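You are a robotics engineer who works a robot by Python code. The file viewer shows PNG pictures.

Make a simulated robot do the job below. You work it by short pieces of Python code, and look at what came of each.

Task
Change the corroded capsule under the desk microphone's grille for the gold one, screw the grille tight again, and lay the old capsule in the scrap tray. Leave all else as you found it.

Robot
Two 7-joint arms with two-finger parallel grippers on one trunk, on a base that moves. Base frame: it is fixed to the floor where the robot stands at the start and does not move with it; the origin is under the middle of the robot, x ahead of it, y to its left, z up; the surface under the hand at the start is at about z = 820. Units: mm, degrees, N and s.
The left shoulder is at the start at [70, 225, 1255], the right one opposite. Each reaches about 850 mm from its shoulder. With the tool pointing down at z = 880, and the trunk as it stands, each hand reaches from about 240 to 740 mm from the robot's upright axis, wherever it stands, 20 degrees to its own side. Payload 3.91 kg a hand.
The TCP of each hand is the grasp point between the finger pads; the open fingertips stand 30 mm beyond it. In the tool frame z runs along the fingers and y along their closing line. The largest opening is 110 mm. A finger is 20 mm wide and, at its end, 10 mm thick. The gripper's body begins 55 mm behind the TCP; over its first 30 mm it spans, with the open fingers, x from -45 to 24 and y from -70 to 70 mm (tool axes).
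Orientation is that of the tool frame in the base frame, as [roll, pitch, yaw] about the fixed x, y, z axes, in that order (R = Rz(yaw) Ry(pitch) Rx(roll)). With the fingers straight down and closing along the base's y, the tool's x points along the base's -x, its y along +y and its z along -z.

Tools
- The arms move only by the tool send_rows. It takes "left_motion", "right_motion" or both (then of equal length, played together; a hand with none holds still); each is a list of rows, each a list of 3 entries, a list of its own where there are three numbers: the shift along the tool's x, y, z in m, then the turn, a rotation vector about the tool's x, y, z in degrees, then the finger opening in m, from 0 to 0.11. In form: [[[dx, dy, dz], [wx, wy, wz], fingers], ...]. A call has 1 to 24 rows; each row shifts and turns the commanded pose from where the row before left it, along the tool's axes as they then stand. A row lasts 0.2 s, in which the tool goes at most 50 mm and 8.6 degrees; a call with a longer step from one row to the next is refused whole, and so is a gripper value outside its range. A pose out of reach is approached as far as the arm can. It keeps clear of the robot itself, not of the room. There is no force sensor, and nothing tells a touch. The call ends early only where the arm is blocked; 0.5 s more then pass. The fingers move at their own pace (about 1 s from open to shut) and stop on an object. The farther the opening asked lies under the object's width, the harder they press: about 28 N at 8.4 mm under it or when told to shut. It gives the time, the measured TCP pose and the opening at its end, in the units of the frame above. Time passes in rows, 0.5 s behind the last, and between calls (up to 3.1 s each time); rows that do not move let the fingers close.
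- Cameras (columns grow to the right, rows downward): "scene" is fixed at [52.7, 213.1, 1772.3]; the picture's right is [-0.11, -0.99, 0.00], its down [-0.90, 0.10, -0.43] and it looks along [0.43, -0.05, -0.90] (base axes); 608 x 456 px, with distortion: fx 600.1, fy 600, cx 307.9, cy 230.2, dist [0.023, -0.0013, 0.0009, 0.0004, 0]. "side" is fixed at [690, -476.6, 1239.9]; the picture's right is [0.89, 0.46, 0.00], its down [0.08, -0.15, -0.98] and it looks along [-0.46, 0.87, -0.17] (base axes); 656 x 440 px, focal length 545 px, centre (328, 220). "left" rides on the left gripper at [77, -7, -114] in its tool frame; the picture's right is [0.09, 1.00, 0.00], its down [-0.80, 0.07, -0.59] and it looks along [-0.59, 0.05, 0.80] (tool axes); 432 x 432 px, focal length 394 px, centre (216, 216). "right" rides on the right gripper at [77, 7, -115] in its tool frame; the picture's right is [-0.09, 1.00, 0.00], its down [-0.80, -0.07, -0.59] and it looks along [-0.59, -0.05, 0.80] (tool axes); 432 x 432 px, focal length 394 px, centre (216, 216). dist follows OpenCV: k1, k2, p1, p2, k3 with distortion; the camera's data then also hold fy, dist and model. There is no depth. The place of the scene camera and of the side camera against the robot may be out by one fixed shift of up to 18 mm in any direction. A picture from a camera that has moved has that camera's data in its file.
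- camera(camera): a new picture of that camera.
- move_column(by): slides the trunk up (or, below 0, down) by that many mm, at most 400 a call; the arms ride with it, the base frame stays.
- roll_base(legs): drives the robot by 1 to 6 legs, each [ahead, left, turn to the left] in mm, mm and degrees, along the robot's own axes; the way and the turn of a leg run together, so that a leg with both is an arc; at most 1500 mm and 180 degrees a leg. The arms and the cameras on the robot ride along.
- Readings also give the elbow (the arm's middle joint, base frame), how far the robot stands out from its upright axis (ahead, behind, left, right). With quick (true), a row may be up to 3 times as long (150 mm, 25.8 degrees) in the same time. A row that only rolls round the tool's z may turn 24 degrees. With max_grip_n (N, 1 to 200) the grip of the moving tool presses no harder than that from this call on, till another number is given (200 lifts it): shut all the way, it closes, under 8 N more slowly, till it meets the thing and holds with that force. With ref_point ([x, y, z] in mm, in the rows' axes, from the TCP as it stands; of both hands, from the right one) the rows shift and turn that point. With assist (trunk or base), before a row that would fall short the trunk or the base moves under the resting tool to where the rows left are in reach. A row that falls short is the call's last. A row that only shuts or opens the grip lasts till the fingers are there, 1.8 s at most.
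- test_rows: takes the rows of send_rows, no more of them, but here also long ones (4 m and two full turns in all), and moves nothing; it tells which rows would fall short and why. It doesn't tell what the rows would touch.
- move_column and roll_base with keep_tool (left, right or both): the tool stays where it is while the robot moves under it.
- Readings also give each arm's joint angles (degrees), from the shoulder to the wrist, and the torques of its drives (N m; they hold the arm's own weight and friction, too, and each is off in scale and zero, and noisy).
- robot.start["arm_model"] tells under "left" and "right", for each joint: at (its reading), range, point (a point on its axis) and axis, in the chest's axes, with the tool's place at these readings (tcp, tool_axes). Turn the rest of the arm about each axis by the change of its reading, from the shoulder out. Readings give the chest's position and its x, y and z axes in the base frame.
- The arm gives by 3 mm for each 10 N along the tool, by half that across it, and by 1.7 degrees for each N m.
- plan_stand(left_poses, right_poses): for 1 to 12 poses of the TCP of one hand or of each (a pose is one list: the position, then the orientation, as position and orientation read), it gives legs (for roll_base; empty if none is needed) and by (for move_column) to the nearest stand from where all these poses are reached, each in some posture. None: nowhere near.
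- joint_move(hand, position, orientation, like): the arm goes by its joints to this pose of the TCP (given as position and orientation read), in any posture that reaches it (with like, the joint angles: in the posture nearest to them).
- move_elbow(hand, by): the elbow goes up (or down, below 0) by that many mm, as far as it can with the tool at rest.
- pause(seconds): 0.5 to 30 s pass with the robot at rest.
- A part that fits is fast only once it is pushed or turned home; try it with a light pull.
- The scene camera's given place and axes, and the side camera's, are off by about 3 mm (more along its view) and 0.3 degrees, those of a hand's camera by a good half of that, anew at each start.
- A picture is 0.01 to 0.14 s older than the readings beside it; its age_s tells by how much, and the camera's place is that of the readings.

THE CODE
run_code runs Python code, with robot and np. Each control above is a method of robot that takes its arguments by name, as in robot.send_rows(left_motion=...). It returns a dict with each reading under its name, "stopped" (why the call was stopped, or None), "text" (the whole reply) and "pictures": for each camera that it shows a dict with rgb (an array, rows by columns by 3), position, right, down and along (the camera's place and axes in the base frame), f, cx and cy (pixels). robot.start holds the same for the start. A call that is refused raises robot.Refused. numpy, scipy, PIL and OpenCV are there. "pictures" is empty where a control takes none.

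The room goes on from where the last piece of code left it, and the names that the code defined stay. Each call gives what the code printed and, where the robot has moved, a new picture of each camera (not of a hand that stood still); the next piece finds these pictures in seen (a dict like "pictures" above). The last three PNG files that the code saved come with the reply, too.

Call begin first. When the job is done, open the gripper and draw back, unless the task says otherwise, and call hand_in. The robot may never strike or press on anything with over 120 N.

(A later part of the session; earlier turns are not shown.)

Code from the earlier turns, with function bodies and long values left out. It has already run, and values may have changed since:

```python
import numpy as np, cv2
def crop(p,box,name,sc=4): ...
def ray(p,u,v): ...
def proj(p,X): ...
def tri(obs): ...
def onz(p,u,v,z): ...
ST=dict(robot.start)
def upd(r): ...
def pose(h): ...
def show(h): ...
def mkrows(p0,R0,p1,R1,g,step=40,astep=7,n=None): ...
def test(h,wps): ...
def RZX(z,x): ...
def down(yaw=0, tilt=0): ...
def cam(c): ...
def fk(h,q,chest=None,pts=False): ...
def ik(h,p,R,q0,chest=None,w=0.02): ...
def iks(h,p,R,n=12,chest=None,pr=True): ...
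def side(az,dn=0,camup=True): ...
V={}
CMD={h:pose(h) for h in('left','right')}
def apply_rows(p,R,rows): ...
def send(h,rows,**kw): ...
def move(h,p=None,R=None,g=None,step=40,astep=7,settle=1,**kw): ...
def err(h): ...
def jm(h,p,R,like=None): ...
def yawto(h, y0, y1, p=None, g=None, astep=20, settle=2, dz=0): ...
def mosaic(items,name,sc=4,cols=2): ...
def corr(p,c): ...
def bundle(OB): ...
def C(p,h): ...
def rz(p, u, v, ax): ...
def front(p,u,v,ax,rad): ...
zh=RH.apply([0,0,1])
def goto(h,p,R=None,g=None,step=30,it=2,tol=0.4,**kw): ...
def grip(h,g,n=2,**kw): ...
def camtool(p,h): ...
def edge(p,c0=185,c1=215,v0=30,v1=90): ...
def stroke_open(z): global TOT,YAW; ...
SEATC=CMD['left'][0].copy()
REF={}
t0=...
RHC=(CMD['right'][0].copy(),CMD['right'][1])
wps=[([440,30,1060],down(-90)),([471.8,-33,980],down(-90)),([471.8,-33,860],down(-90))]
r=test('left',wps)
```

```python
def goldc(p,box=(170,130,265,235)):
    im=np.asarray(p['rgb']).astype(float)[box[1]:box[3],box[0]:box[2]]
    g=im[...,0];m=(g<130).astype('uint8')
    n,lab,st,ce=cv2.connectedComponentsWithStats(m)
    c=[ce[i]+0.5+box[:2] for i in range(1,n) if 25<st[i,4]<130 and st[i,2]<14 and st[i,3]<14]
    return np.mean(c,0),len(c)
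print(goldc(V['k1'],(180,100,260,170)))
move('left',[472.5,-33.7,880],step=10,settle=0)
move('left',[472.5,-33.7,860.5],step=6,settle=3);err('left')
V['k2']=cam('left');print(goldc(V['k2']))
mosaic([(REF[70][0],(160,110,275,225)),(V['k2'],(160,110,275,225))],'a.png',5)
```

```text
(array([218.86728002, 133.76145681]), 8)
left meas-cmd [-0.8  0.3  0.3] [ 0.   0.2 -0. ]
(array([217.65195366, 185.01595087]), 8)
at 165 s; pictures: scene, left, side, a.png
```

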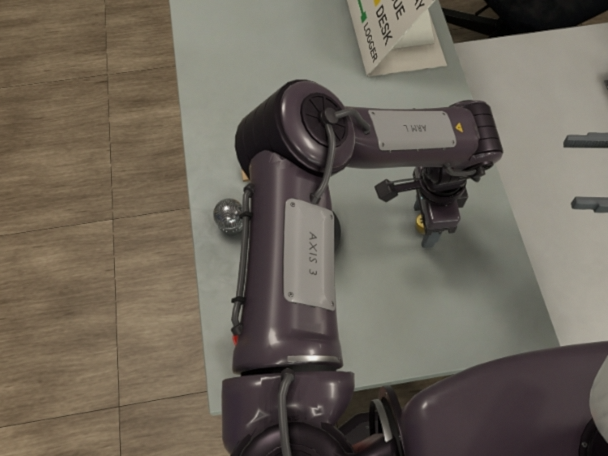

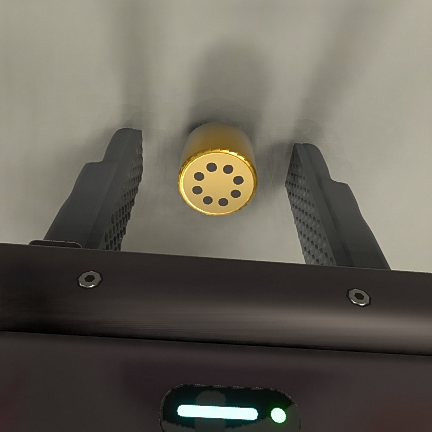

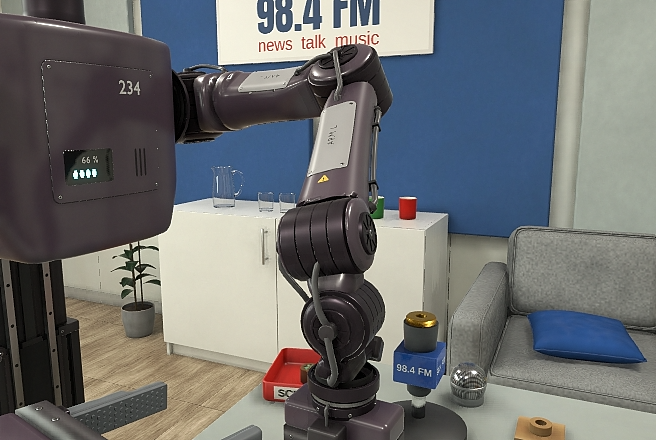

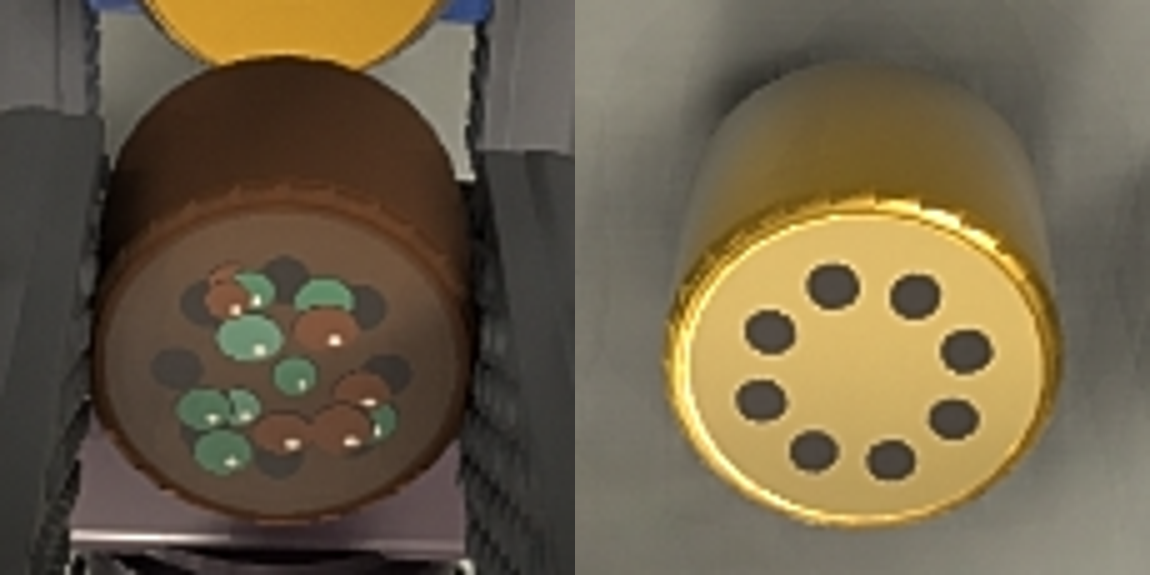

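```python
move('left',CMD['left'][0]+[0.4,-0.4,0],g=0.036,settle=3)
send('left',[[[0,0,0],[0,0,0],g] for g in(0.033,0.030,0.027,0.022,0.015,0.015)]);show('left')
V['k3']=cam('left');print(goldc(V['k3']))
move('left',CMD['left'][0]+[0,0,40],step=10,settle=0)
move('left',[460,-10,1070],step=30,settle=0)
move('left',SEATC+[0,0,70],down(-90),step=30,settle=3);err('left');show('left')
V['k4']=cam('left');print(goldc(V['k4']))
mosaic([(REF[70][0],(160,50,275,225)),(V['k4'],(160,50,275,225))],'a.png',5)
crop(cam('side'),(385,230,460,345),'b.png',8)
```

```text
left [473.7, -32.7, 860.1] [-179.9, -0.2, 89.9] grip 28.7 q [96.7, -3.2, -126.0, 78.2, -55.4, 13.4, 83.4] tq [14.6, 0.99, 5.92, -1.76, -0.07, -0.09, 0.02] elb [365.8, 189.8, 1278.7] stopped None
(array([216.4927175 , 182.99722921]), 8)
left meas-cmd [ 1.1 -1.2 -0.2] [ 0.2 -0.  -0.2]
left [484.4, 171.6, 1088.8] [-180.0, -0.2, 89.8] grip 28.7 q [129.6, 33.5, -124.0, 103.4, -72.9, 28.8, 64.3] tq [13.4, -1.47, 7.36, -3.7, -0.01, 0.0, 0.04] elb [277.0, 374.5, 1411.5] stopped None
(array([216.51160353, 183.02380998]), 8)
at 173 s; pictures: scene, left, side, a.png, b.png
```

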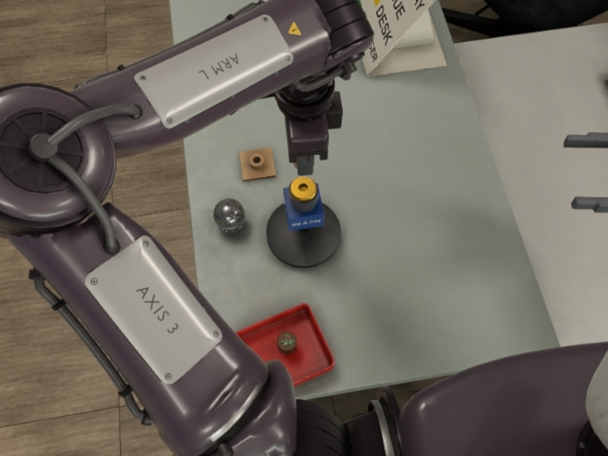

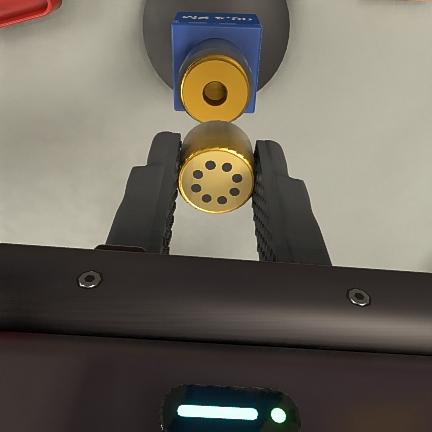

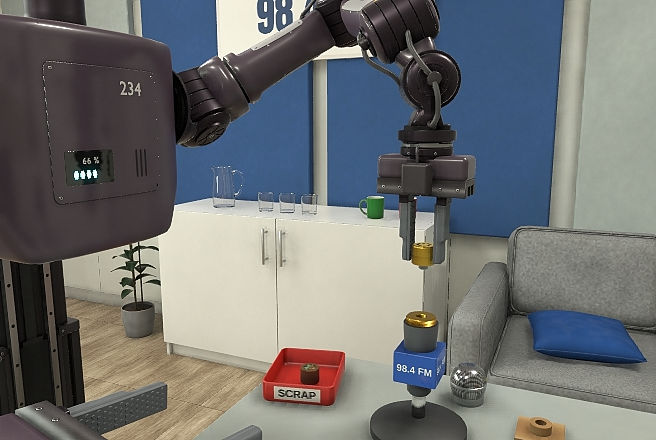

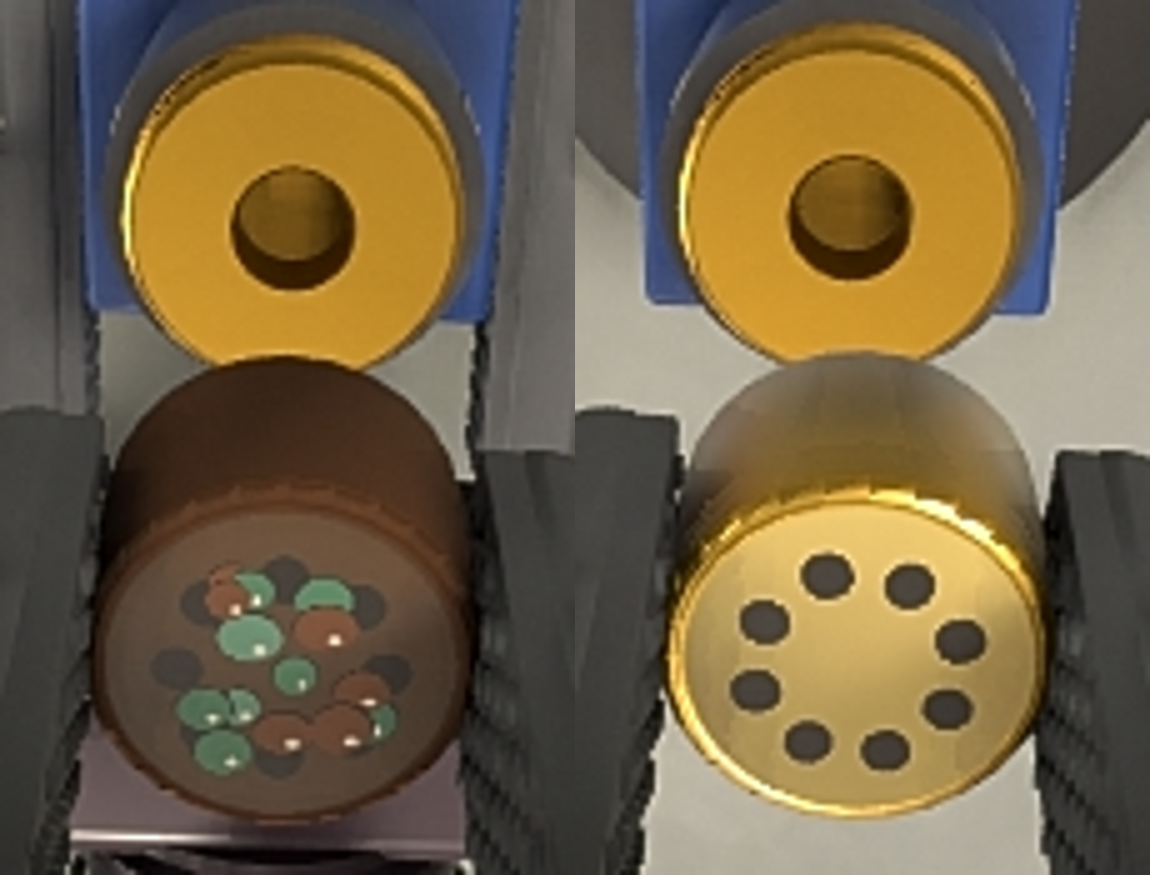

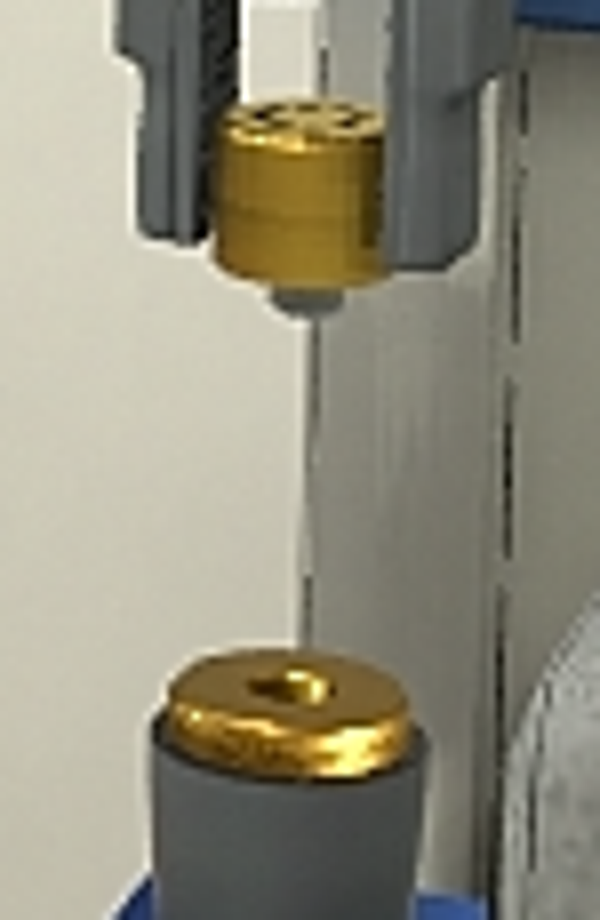

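```python
r=test('right',[([487,0,975],side(90,-10)),([487,100,965],side(90,-10))])
move('right',[487,0,975],side(90,-10),g=0.11,step=35,settle=0)
move('right',[487,100,965],side(90,-10),step=25,settle=2);show('right')
move('left',SEATC+[-1,0.5,30],step=15,settle=0)
move('left',SEATC+[-1,0.5,12],step=6,settle=3);err('left')
V['k5']=cam('left');V['k5r']=cam('right')
mosaic([(REF[12][0],(160,60,275,225)),(V['k5'],(160,60,275,225))],'a.png',5)
crop(V['k5r'],(140,0,280,140),'b.png',7)
```

```text
3 every row is in reach
right [489.4, 99.6, 964.4] [-0.2, -79.8, -90.2] grip 110.0 q [43.4, 26.8, -75.8, 77.0, -6.7, 46.7, -134.3] tq [15.73, 0.83, 6.13, 6.34, 1.15, 0.63, 0.02] elb [262.5, -344.6, 1055.3] stopped None
left meas-cmd [-0.6 -0.1  1.2] [ 0.1 -0.  -0.2]
at 181 s; pictures: scene, right, left, side, a.png, b.png
```

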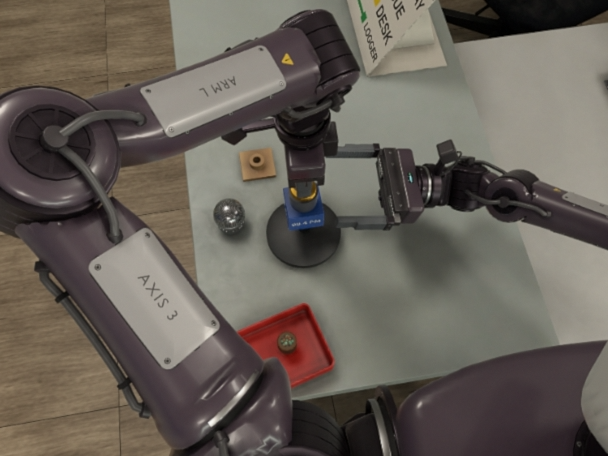

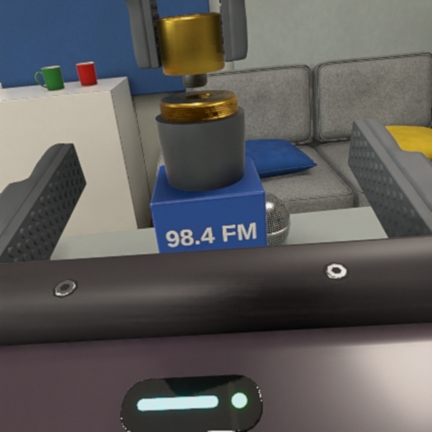

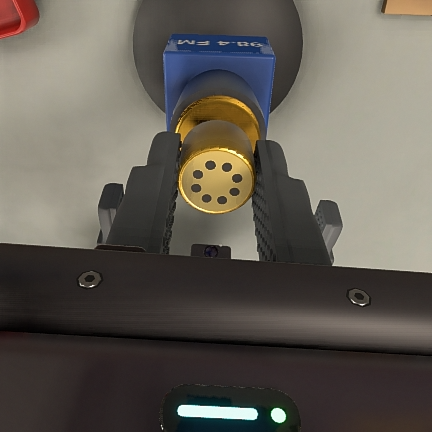

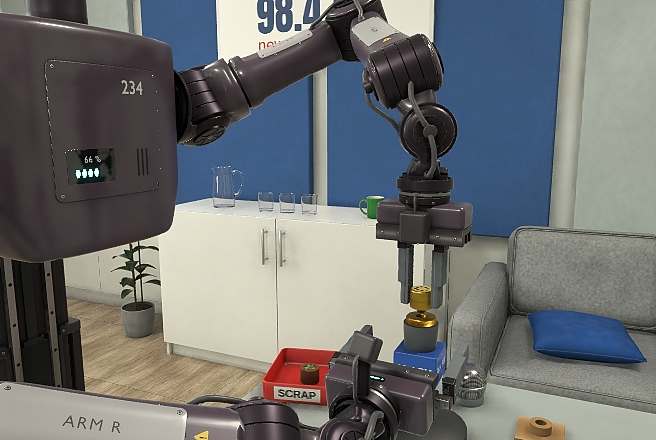

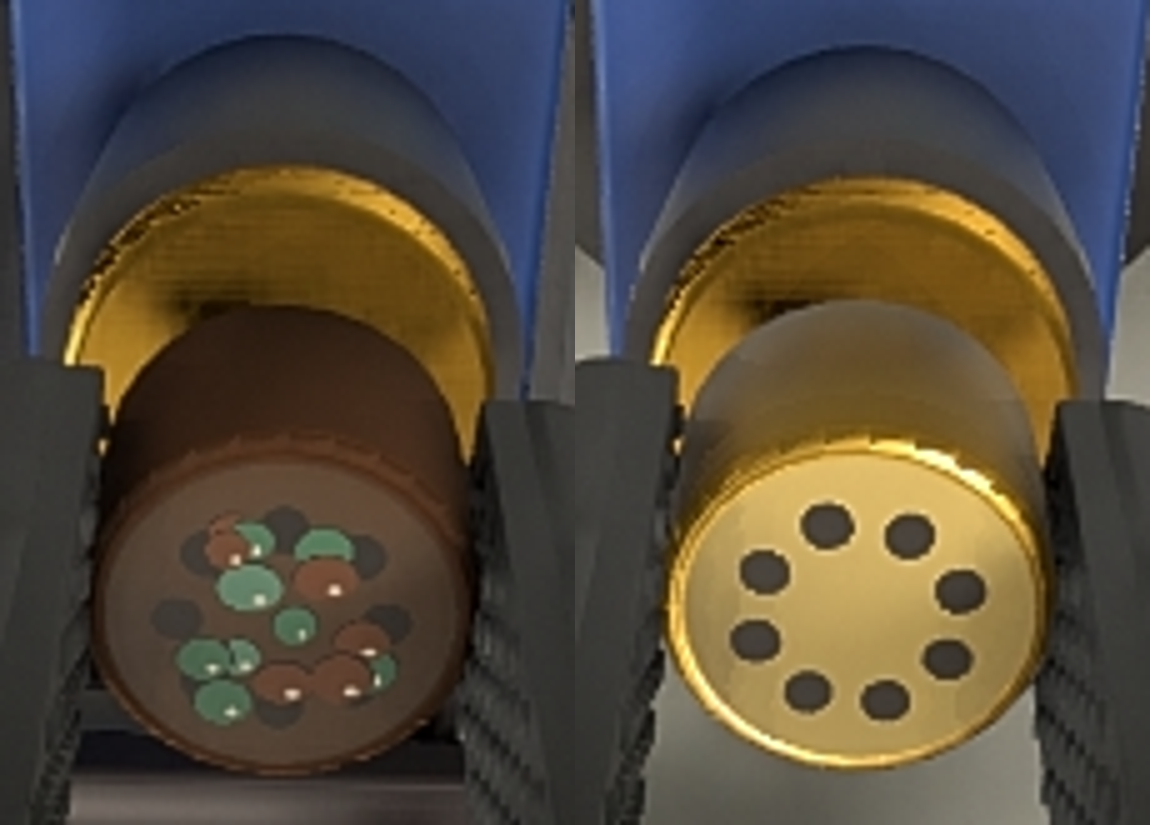

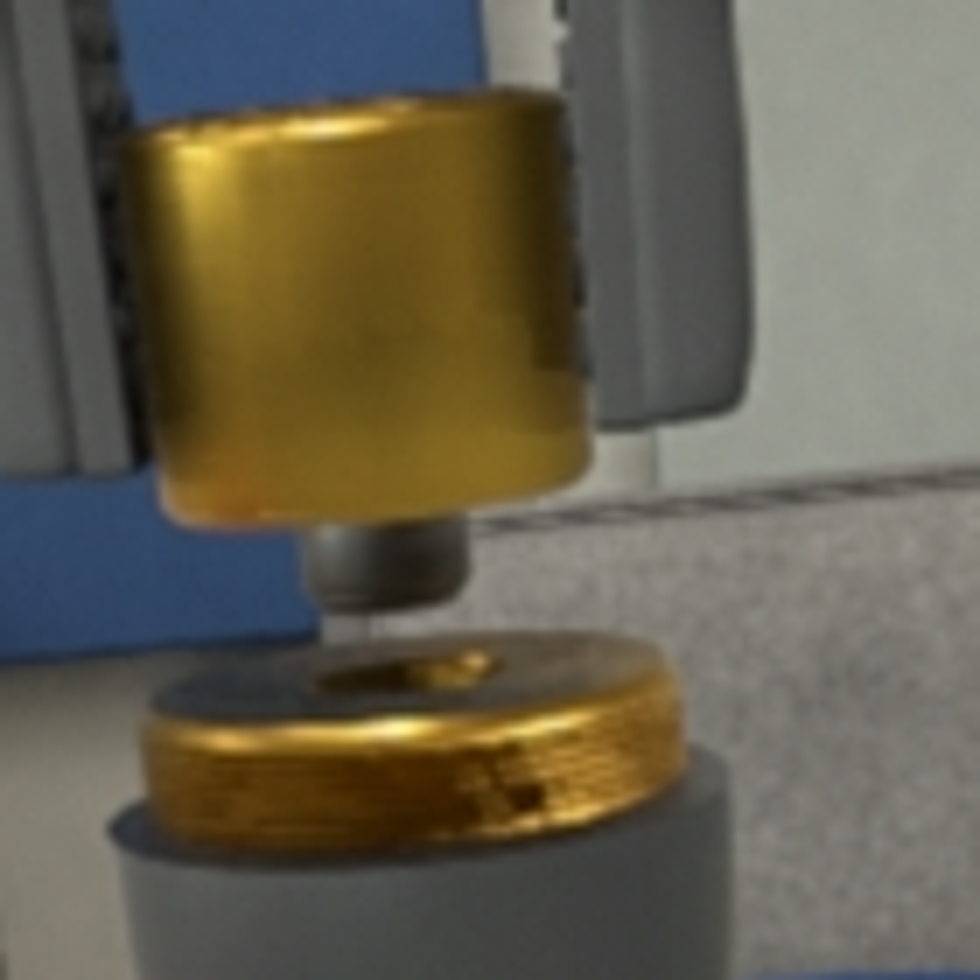

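```python
move('left',CMD['left'][0]+[0.8,-1.0,-4],step=2,settle=3);err('left');print(ST['left_joint torques'])
V['k6']=cam('left');V['k6r']=cam('right')
mosaic([(REF[8][0],(160,60,275,225)),(V['k6'],(160,60,275,225))],'a.png',5)
crop(V['k6r'],(140,0,280,140),'b.png',7)
```

```text
left meas-cmd [0.5 1.  2. ] [ 0.1 -0.  -0.2]
[13.65, -1.74, 7.46, -3.13, -0.02, -0.03, 0.04]
at 182 s; pictures: scene, left, side, a.png, b.png
```

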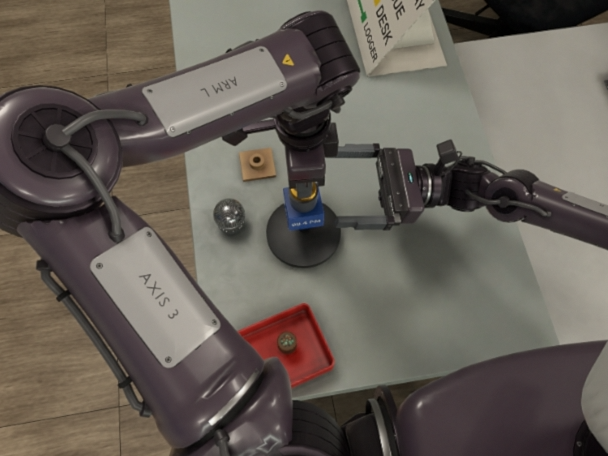

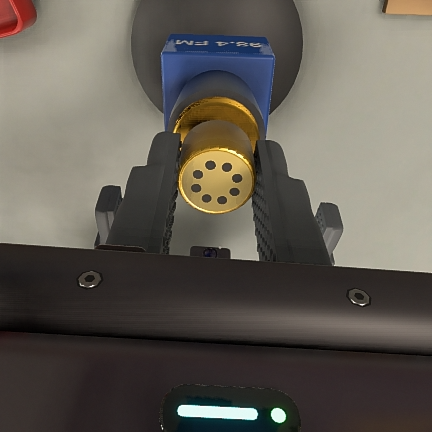

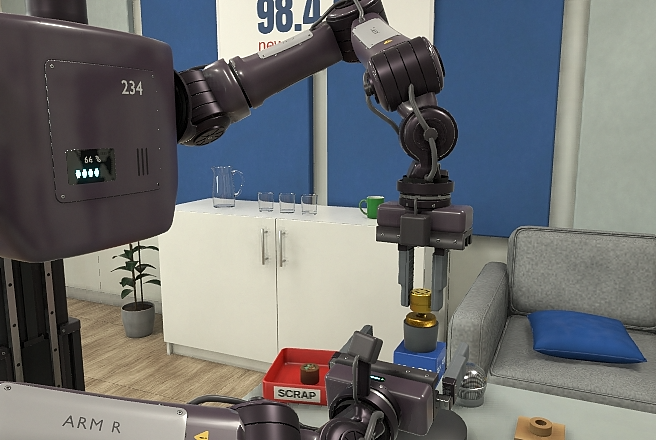

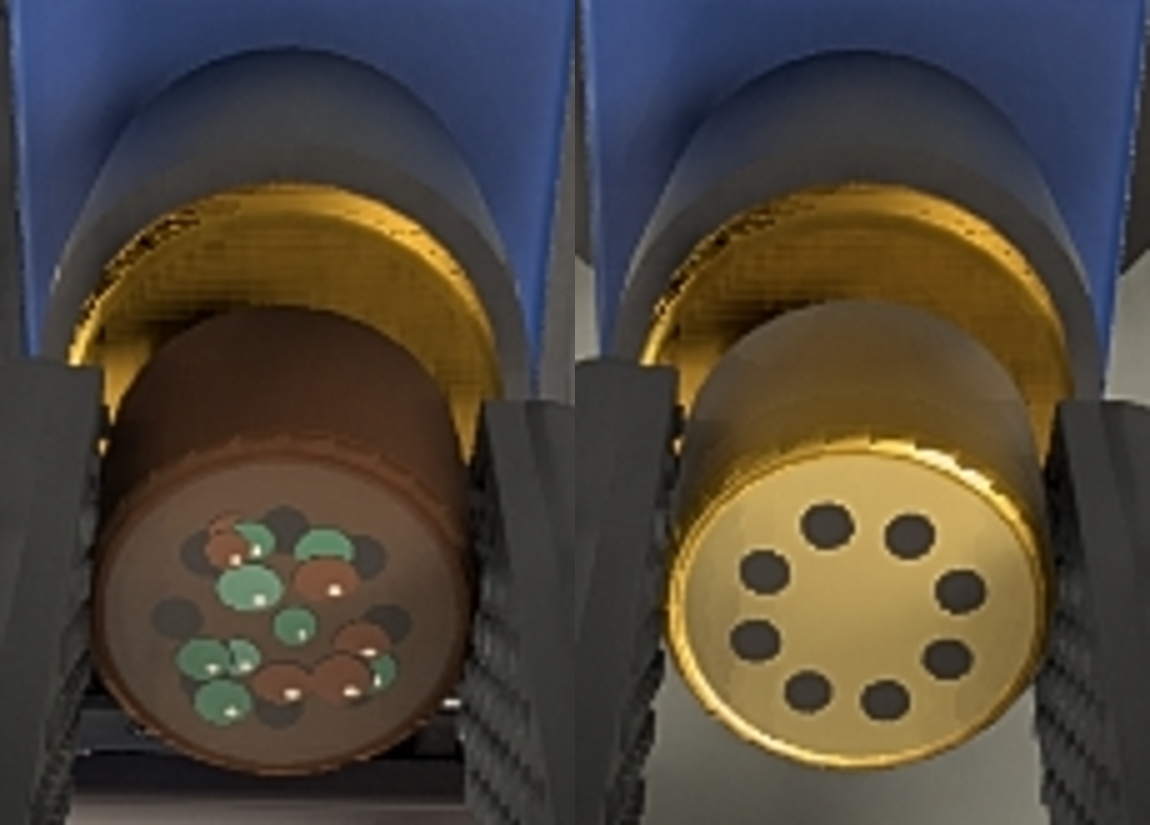

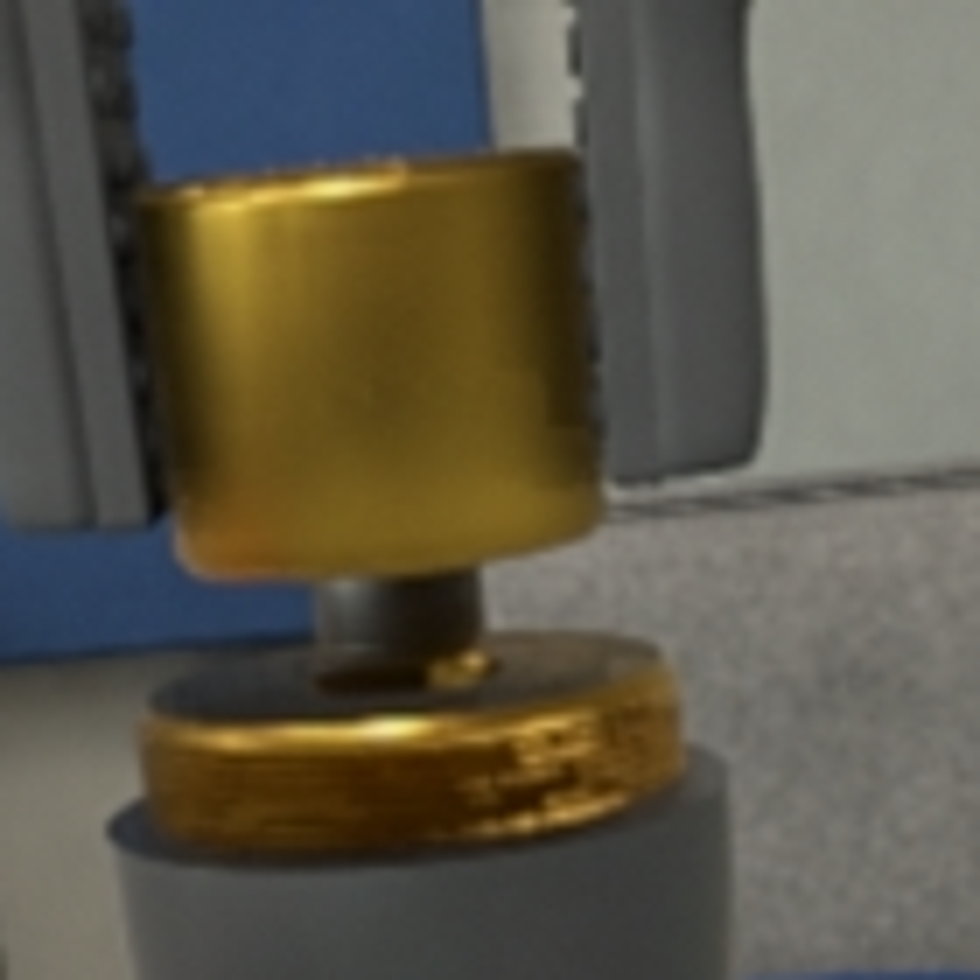

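```python
move('left',CMD['left'][0]+[0.1,-0.5,0],settle=0)
ims=[]
t0=np.array(ST['left_joint torques'])
for i in range(5):
    move('left',CMD['left'][0]+[0,0,-2],step=1,settle=1);t=np.array(ST['left_joint torques']);print(CMD['left'][0].round(1),ST['left_position'],t,ST['left_grip_width']);ims.append((cam('right'),(140,30,280,130)))
    if (t0[0]-t[0])+(t0[2]-t[2])>2.5:break
mosaic(ims,'a.png',4,2);V['k7']=cam('left');print(goldc(V['k7']))
```

```text
[ 483.2  171.8 1025. ] [484.1, 172.0, 1025.0] [13.87 -2.03  7.8  -3.06  0.02 -0.1   0.07] 28.7
[ 483.2  171.8 1023. ] [483.9, 171.8, 1023.1] [13.77 -1.63  7.63 -3.41  0.04 -0.1   0.06] 28.7
[ 483.2  171.8 1021. ] [483.6, 172.3, 1021.8] [14.01 -0.97  6.99 -3.08 -0.1  -0.33  0.03] 28.7
[ 483.2  171.8 1019. ] [482.8, 171.2, 1020.2] [14.55 -1.27  7.68 -2.77  0.02 -0.13  0.02] 28.7
[ 483.2  171.8 1017. ] [482.3, 171.2, 1019.9] [12.93 -1.19  6.31 -2.56 -0.02 -0.39  0.09] 28.7
(array([216.49617918, 183.01987295]), 8)
at 187 s; pictures: scene, left, side, a.png
```

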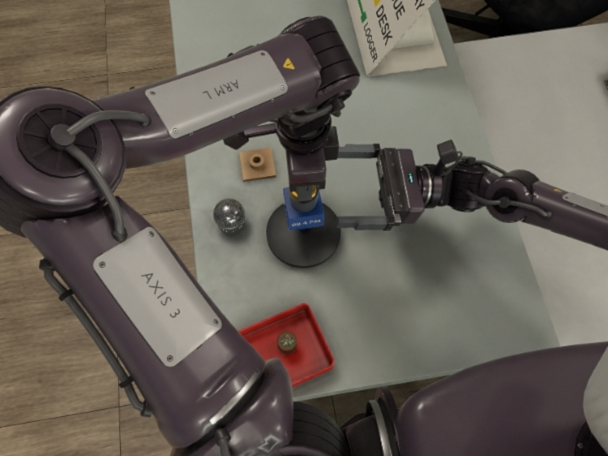

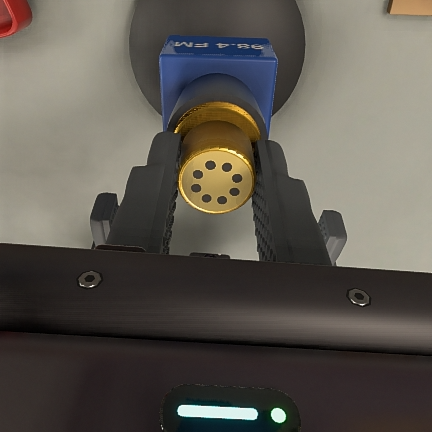

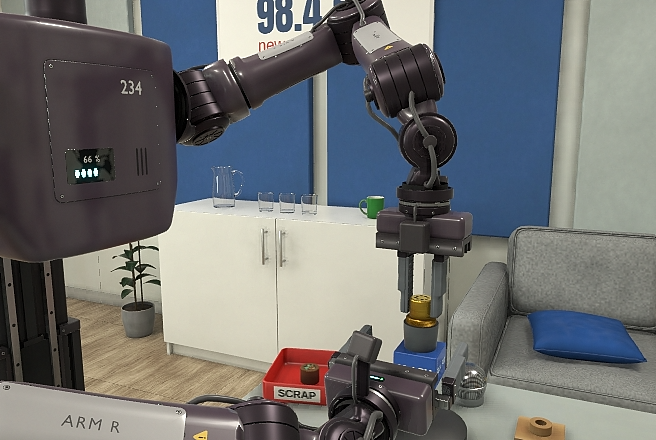

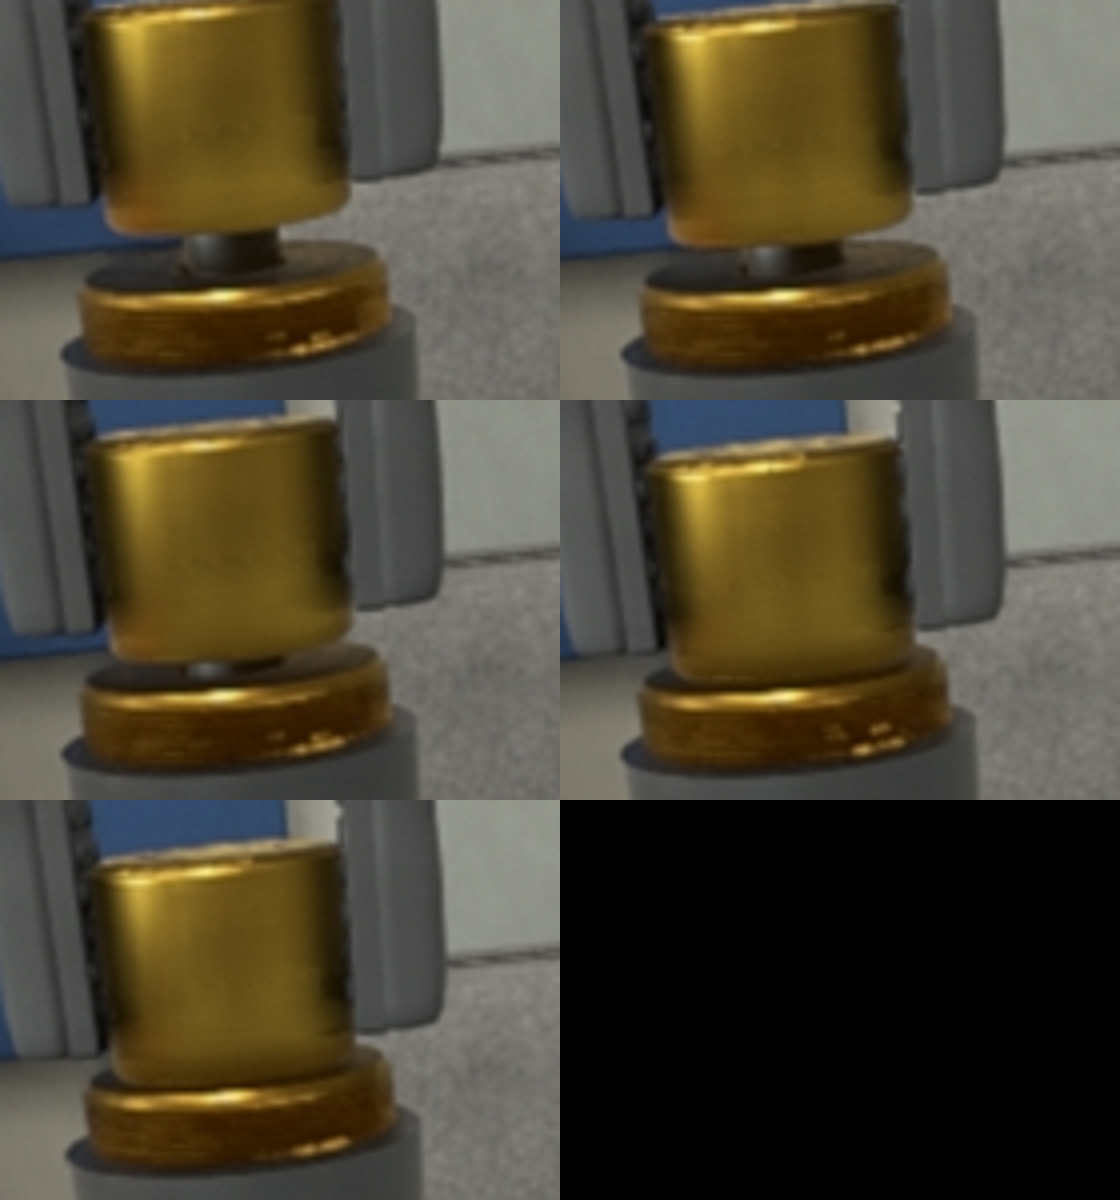

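```python
move('left',CMD['left'][0]+[0,0,-1.5],step=1,settle=2);print(ST['left_position'],ST['left_joint torques']);a=cam('right')
move('left',CMD['left'][0]+[0,0,3.3],step=1,settle=2);print(ST['left_position'],ST['left_joint torques'])
grip('left',0.048,n=2);V['k8']=cam('left');b=cam('right')
move('left',CMD['left'][0]+[0,0,52],step=12,settle=2);V['k9']=cam('left');c=cam('right');err('left')
mosaic([(x,(140,10,280,130)) for x in(a,b,c)],'a.png',4,2)
mosaic([(V['c2'],(160,70,275,225)),(V['k8'],(160,70,275,225))],'b.png',5)
```

```text
[482.3, 171.2, 1019.9] [12.35, -1.82, 5.98, -2.61, 0.11, -0.33, 0.02]
[482.3, 171.2, 1019.9] [14.23, -0.97, 7.3, -3.34, -0.22, -0.37, 0.02]
left [483.8, 172.2, 1020.1] [-179.9, -0.1, 90.0] grip 47.6 q [121.7, 33.7, -126.5, 104.4, -66.6, 20.7, 66.5] tq [13.93, -1.8, 7.37, -2.86, -0.07, -0.06, 0.0] elb [295.9, 380.8, 1381.8] stopped None
left meas-cmd [0.4 0.2 1.4] [ 0.1  0.1 -0.2]
at 191 s; pictures: scene, left, side, a.png, b.png
```

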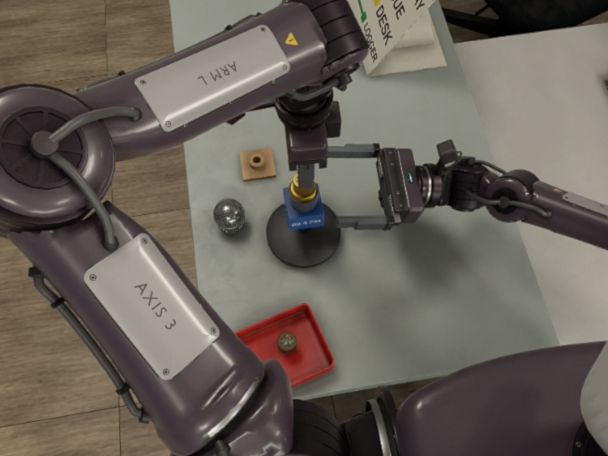

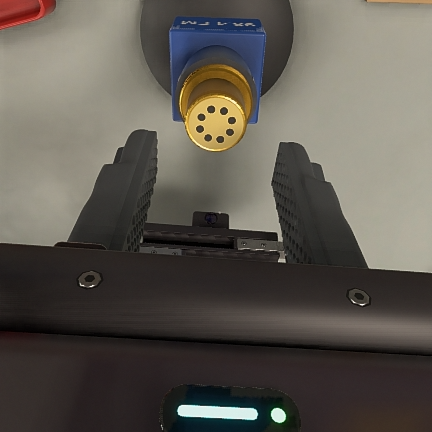

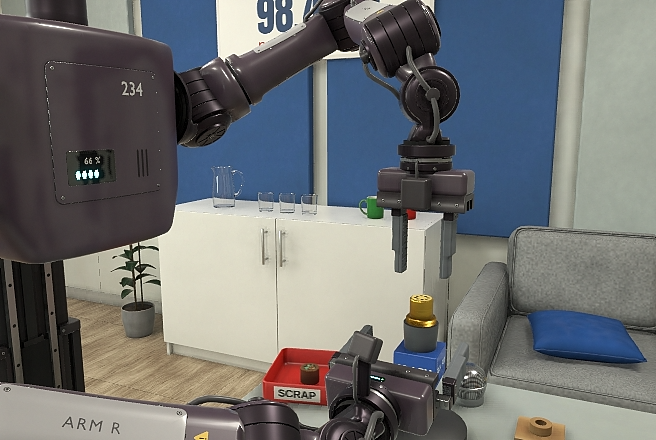

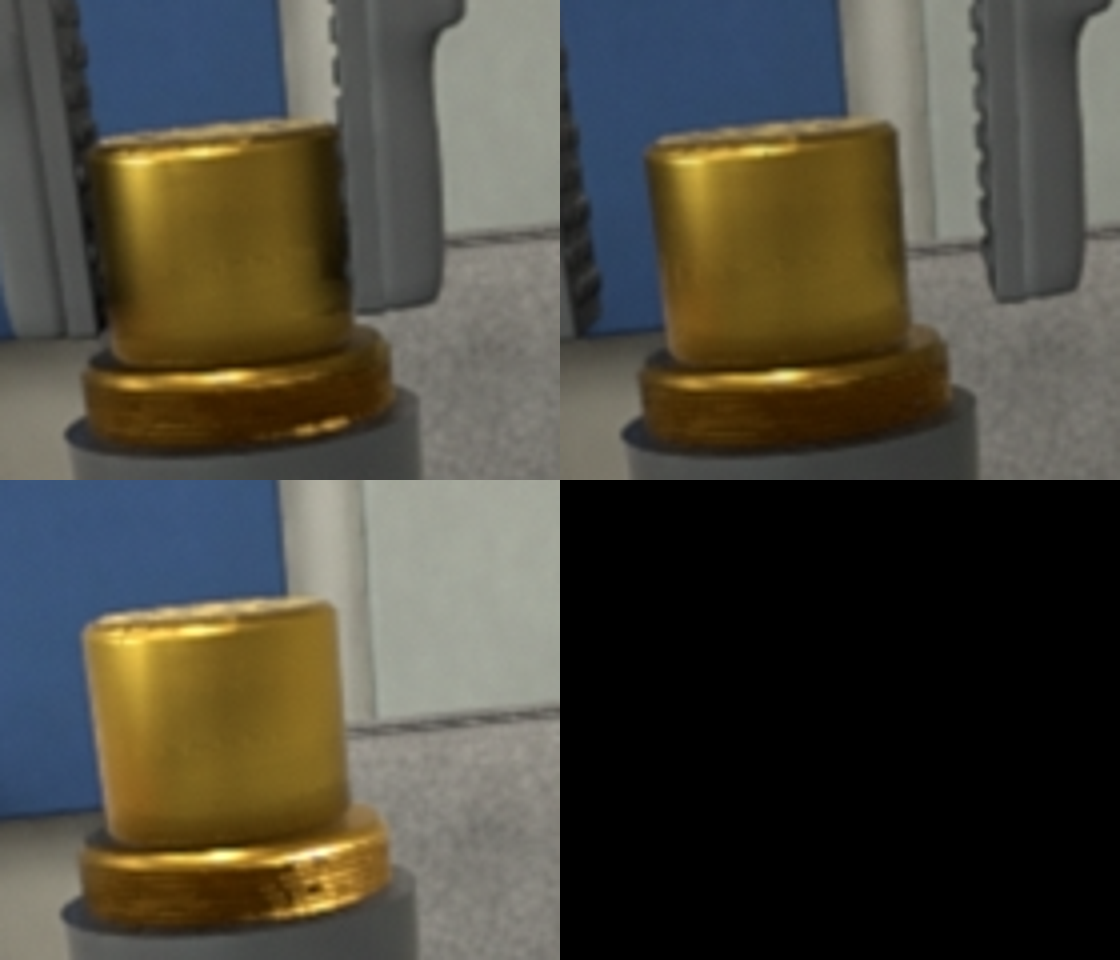

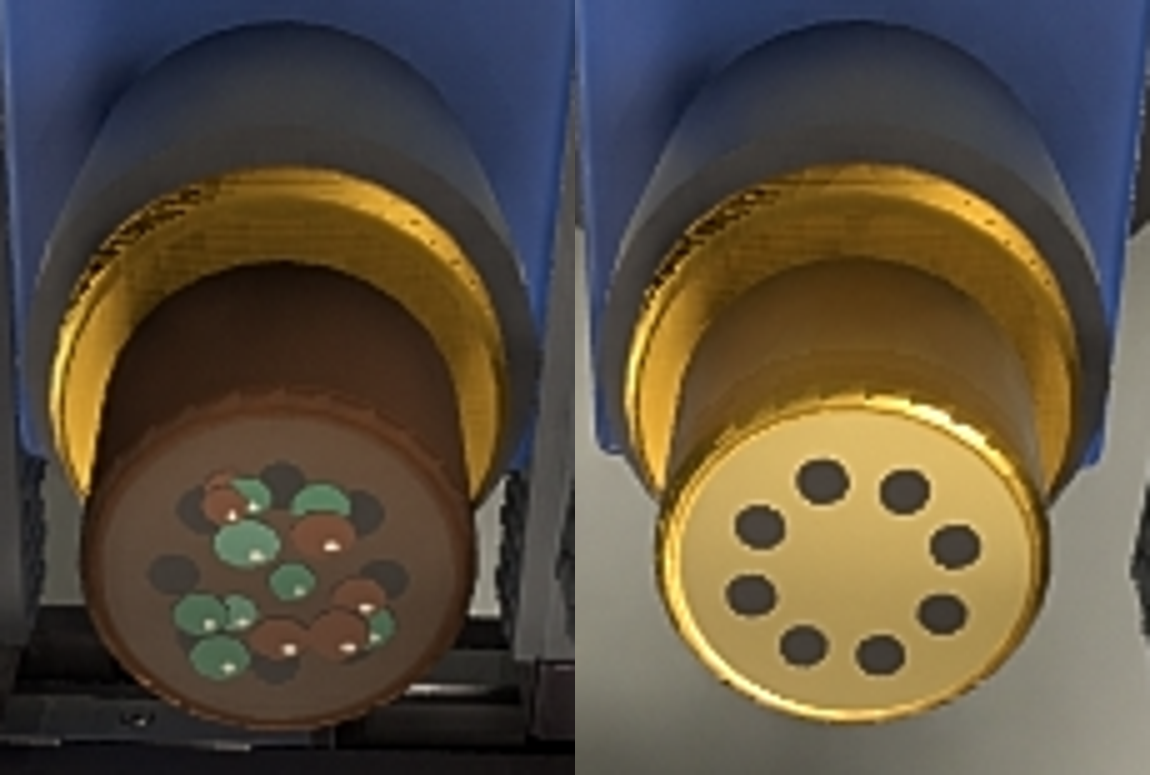

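```python
move('right',RHC[0]-70*zh,RHC[1],g=0.09,step=20,settle=0)
move('right',RHC[0],RHC[1],g=0.085,step=15,settle=3);show('right')
a=cam('right')
move('left',[520,295,1075],g=0.072,step=30,settle=0)
move('left',[520,295,930],step=30,settle=3);err('left');b=cam('left')
mosaic([(V['r6'],(60,0,380,260)),(a,(60,0,380,260))],'a.png',2)
mosaic([(V['set3'],(140,40,290,190)),(b,(140,40,290,190))],'b.png',4)
```

```text
right [484.8, 161.1, 925.0] [179.6, -84.2, 93.8] grip 84.8 q [52.5, 18.7, -84.7, 72.1, -14.3, 35.2, -134.7] tq [17.0, -0.41, 6.6, 5.4, 1.3, 0.61, 0.03] elb [299.9, -301.9, 1078.5] stopped None
left meas-cmd [-1.1 -0.8 -0.6] [ 0.   0.2 -0.3]
at 199 s; pictures: scene, right, left, side, a.png, b.png
```

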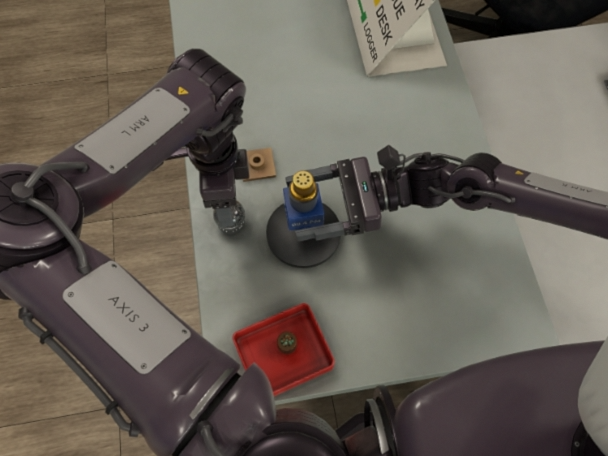

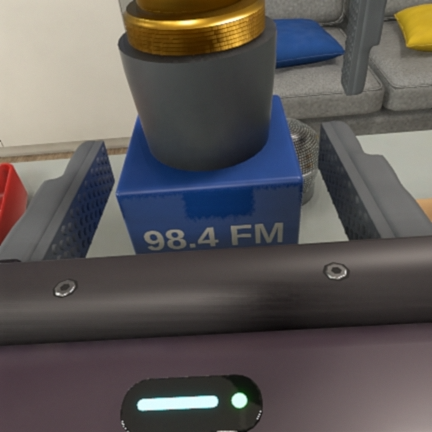

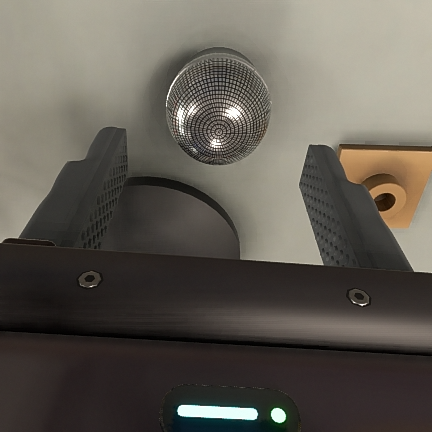

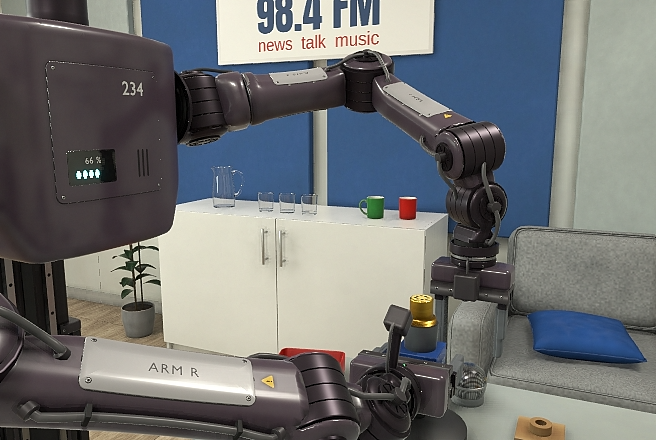

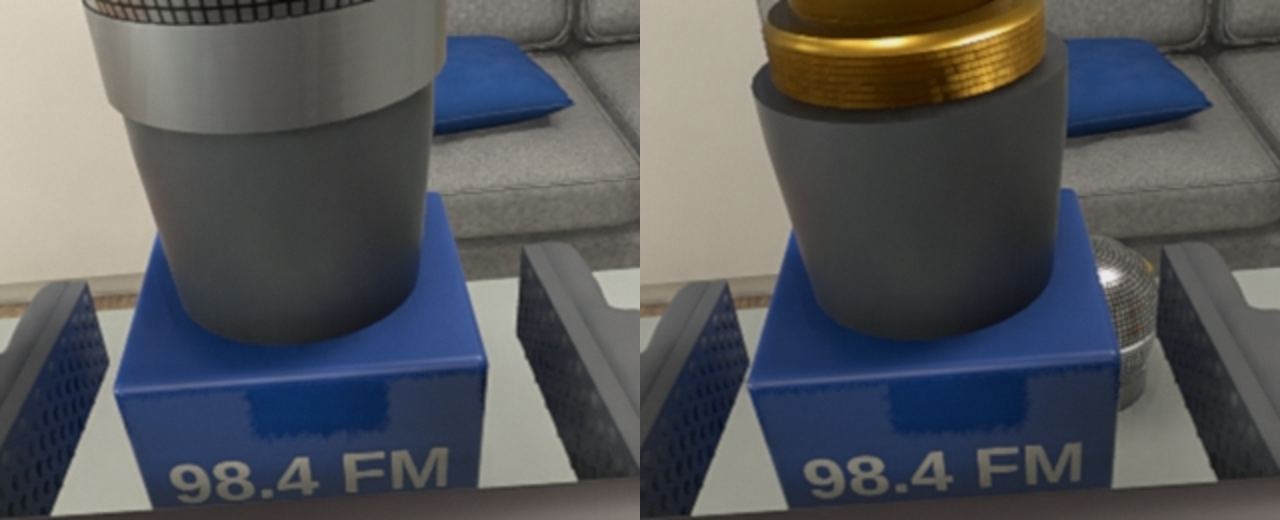

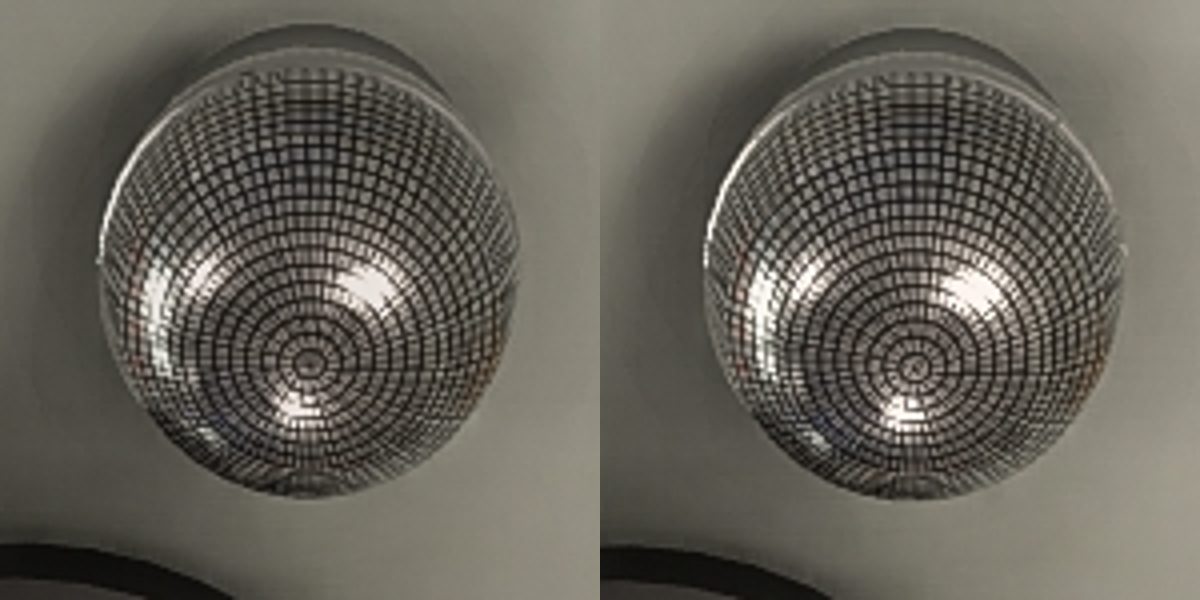

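```python
move('right',CMD['right'][0]+[-0.7,0,1],g=0.060,settle=3);grip('right',0.040)
V['r11']=cam('right')
move('left',[520.3,295,885],step=15,settle=0)
move('left',[520.3,295,856.8],step=7,settle=3);err('left');b=cam('left')
mosaic([(V['set2'],(120,70,320,270)),(b,(120,70,320,270))],'a.png',3)
mosaic([(V['open_r'],(70,0,330,200)),(V['r11'],(70,0,330,200))],'b.png',2)
```

```text
right [483.6, 161.3, 927.8] [177.5, -84.0, 95.7] grip 56.2 q [52.5, 19.3, -84.7, 73.0, -14.2, 34.6, -134.8] tq [16.46, -1.52, 5.75, 6.33, 0.91, 1.02, -0.01] elb [299.2, -310.0, 1081.3] stopped None
left meas-cmd [ 0.2 -0.2  0.3] [ 0.   0.3 -0.3]
at 205 s; pictures: scene, right, left, side, a.png, b.png
```

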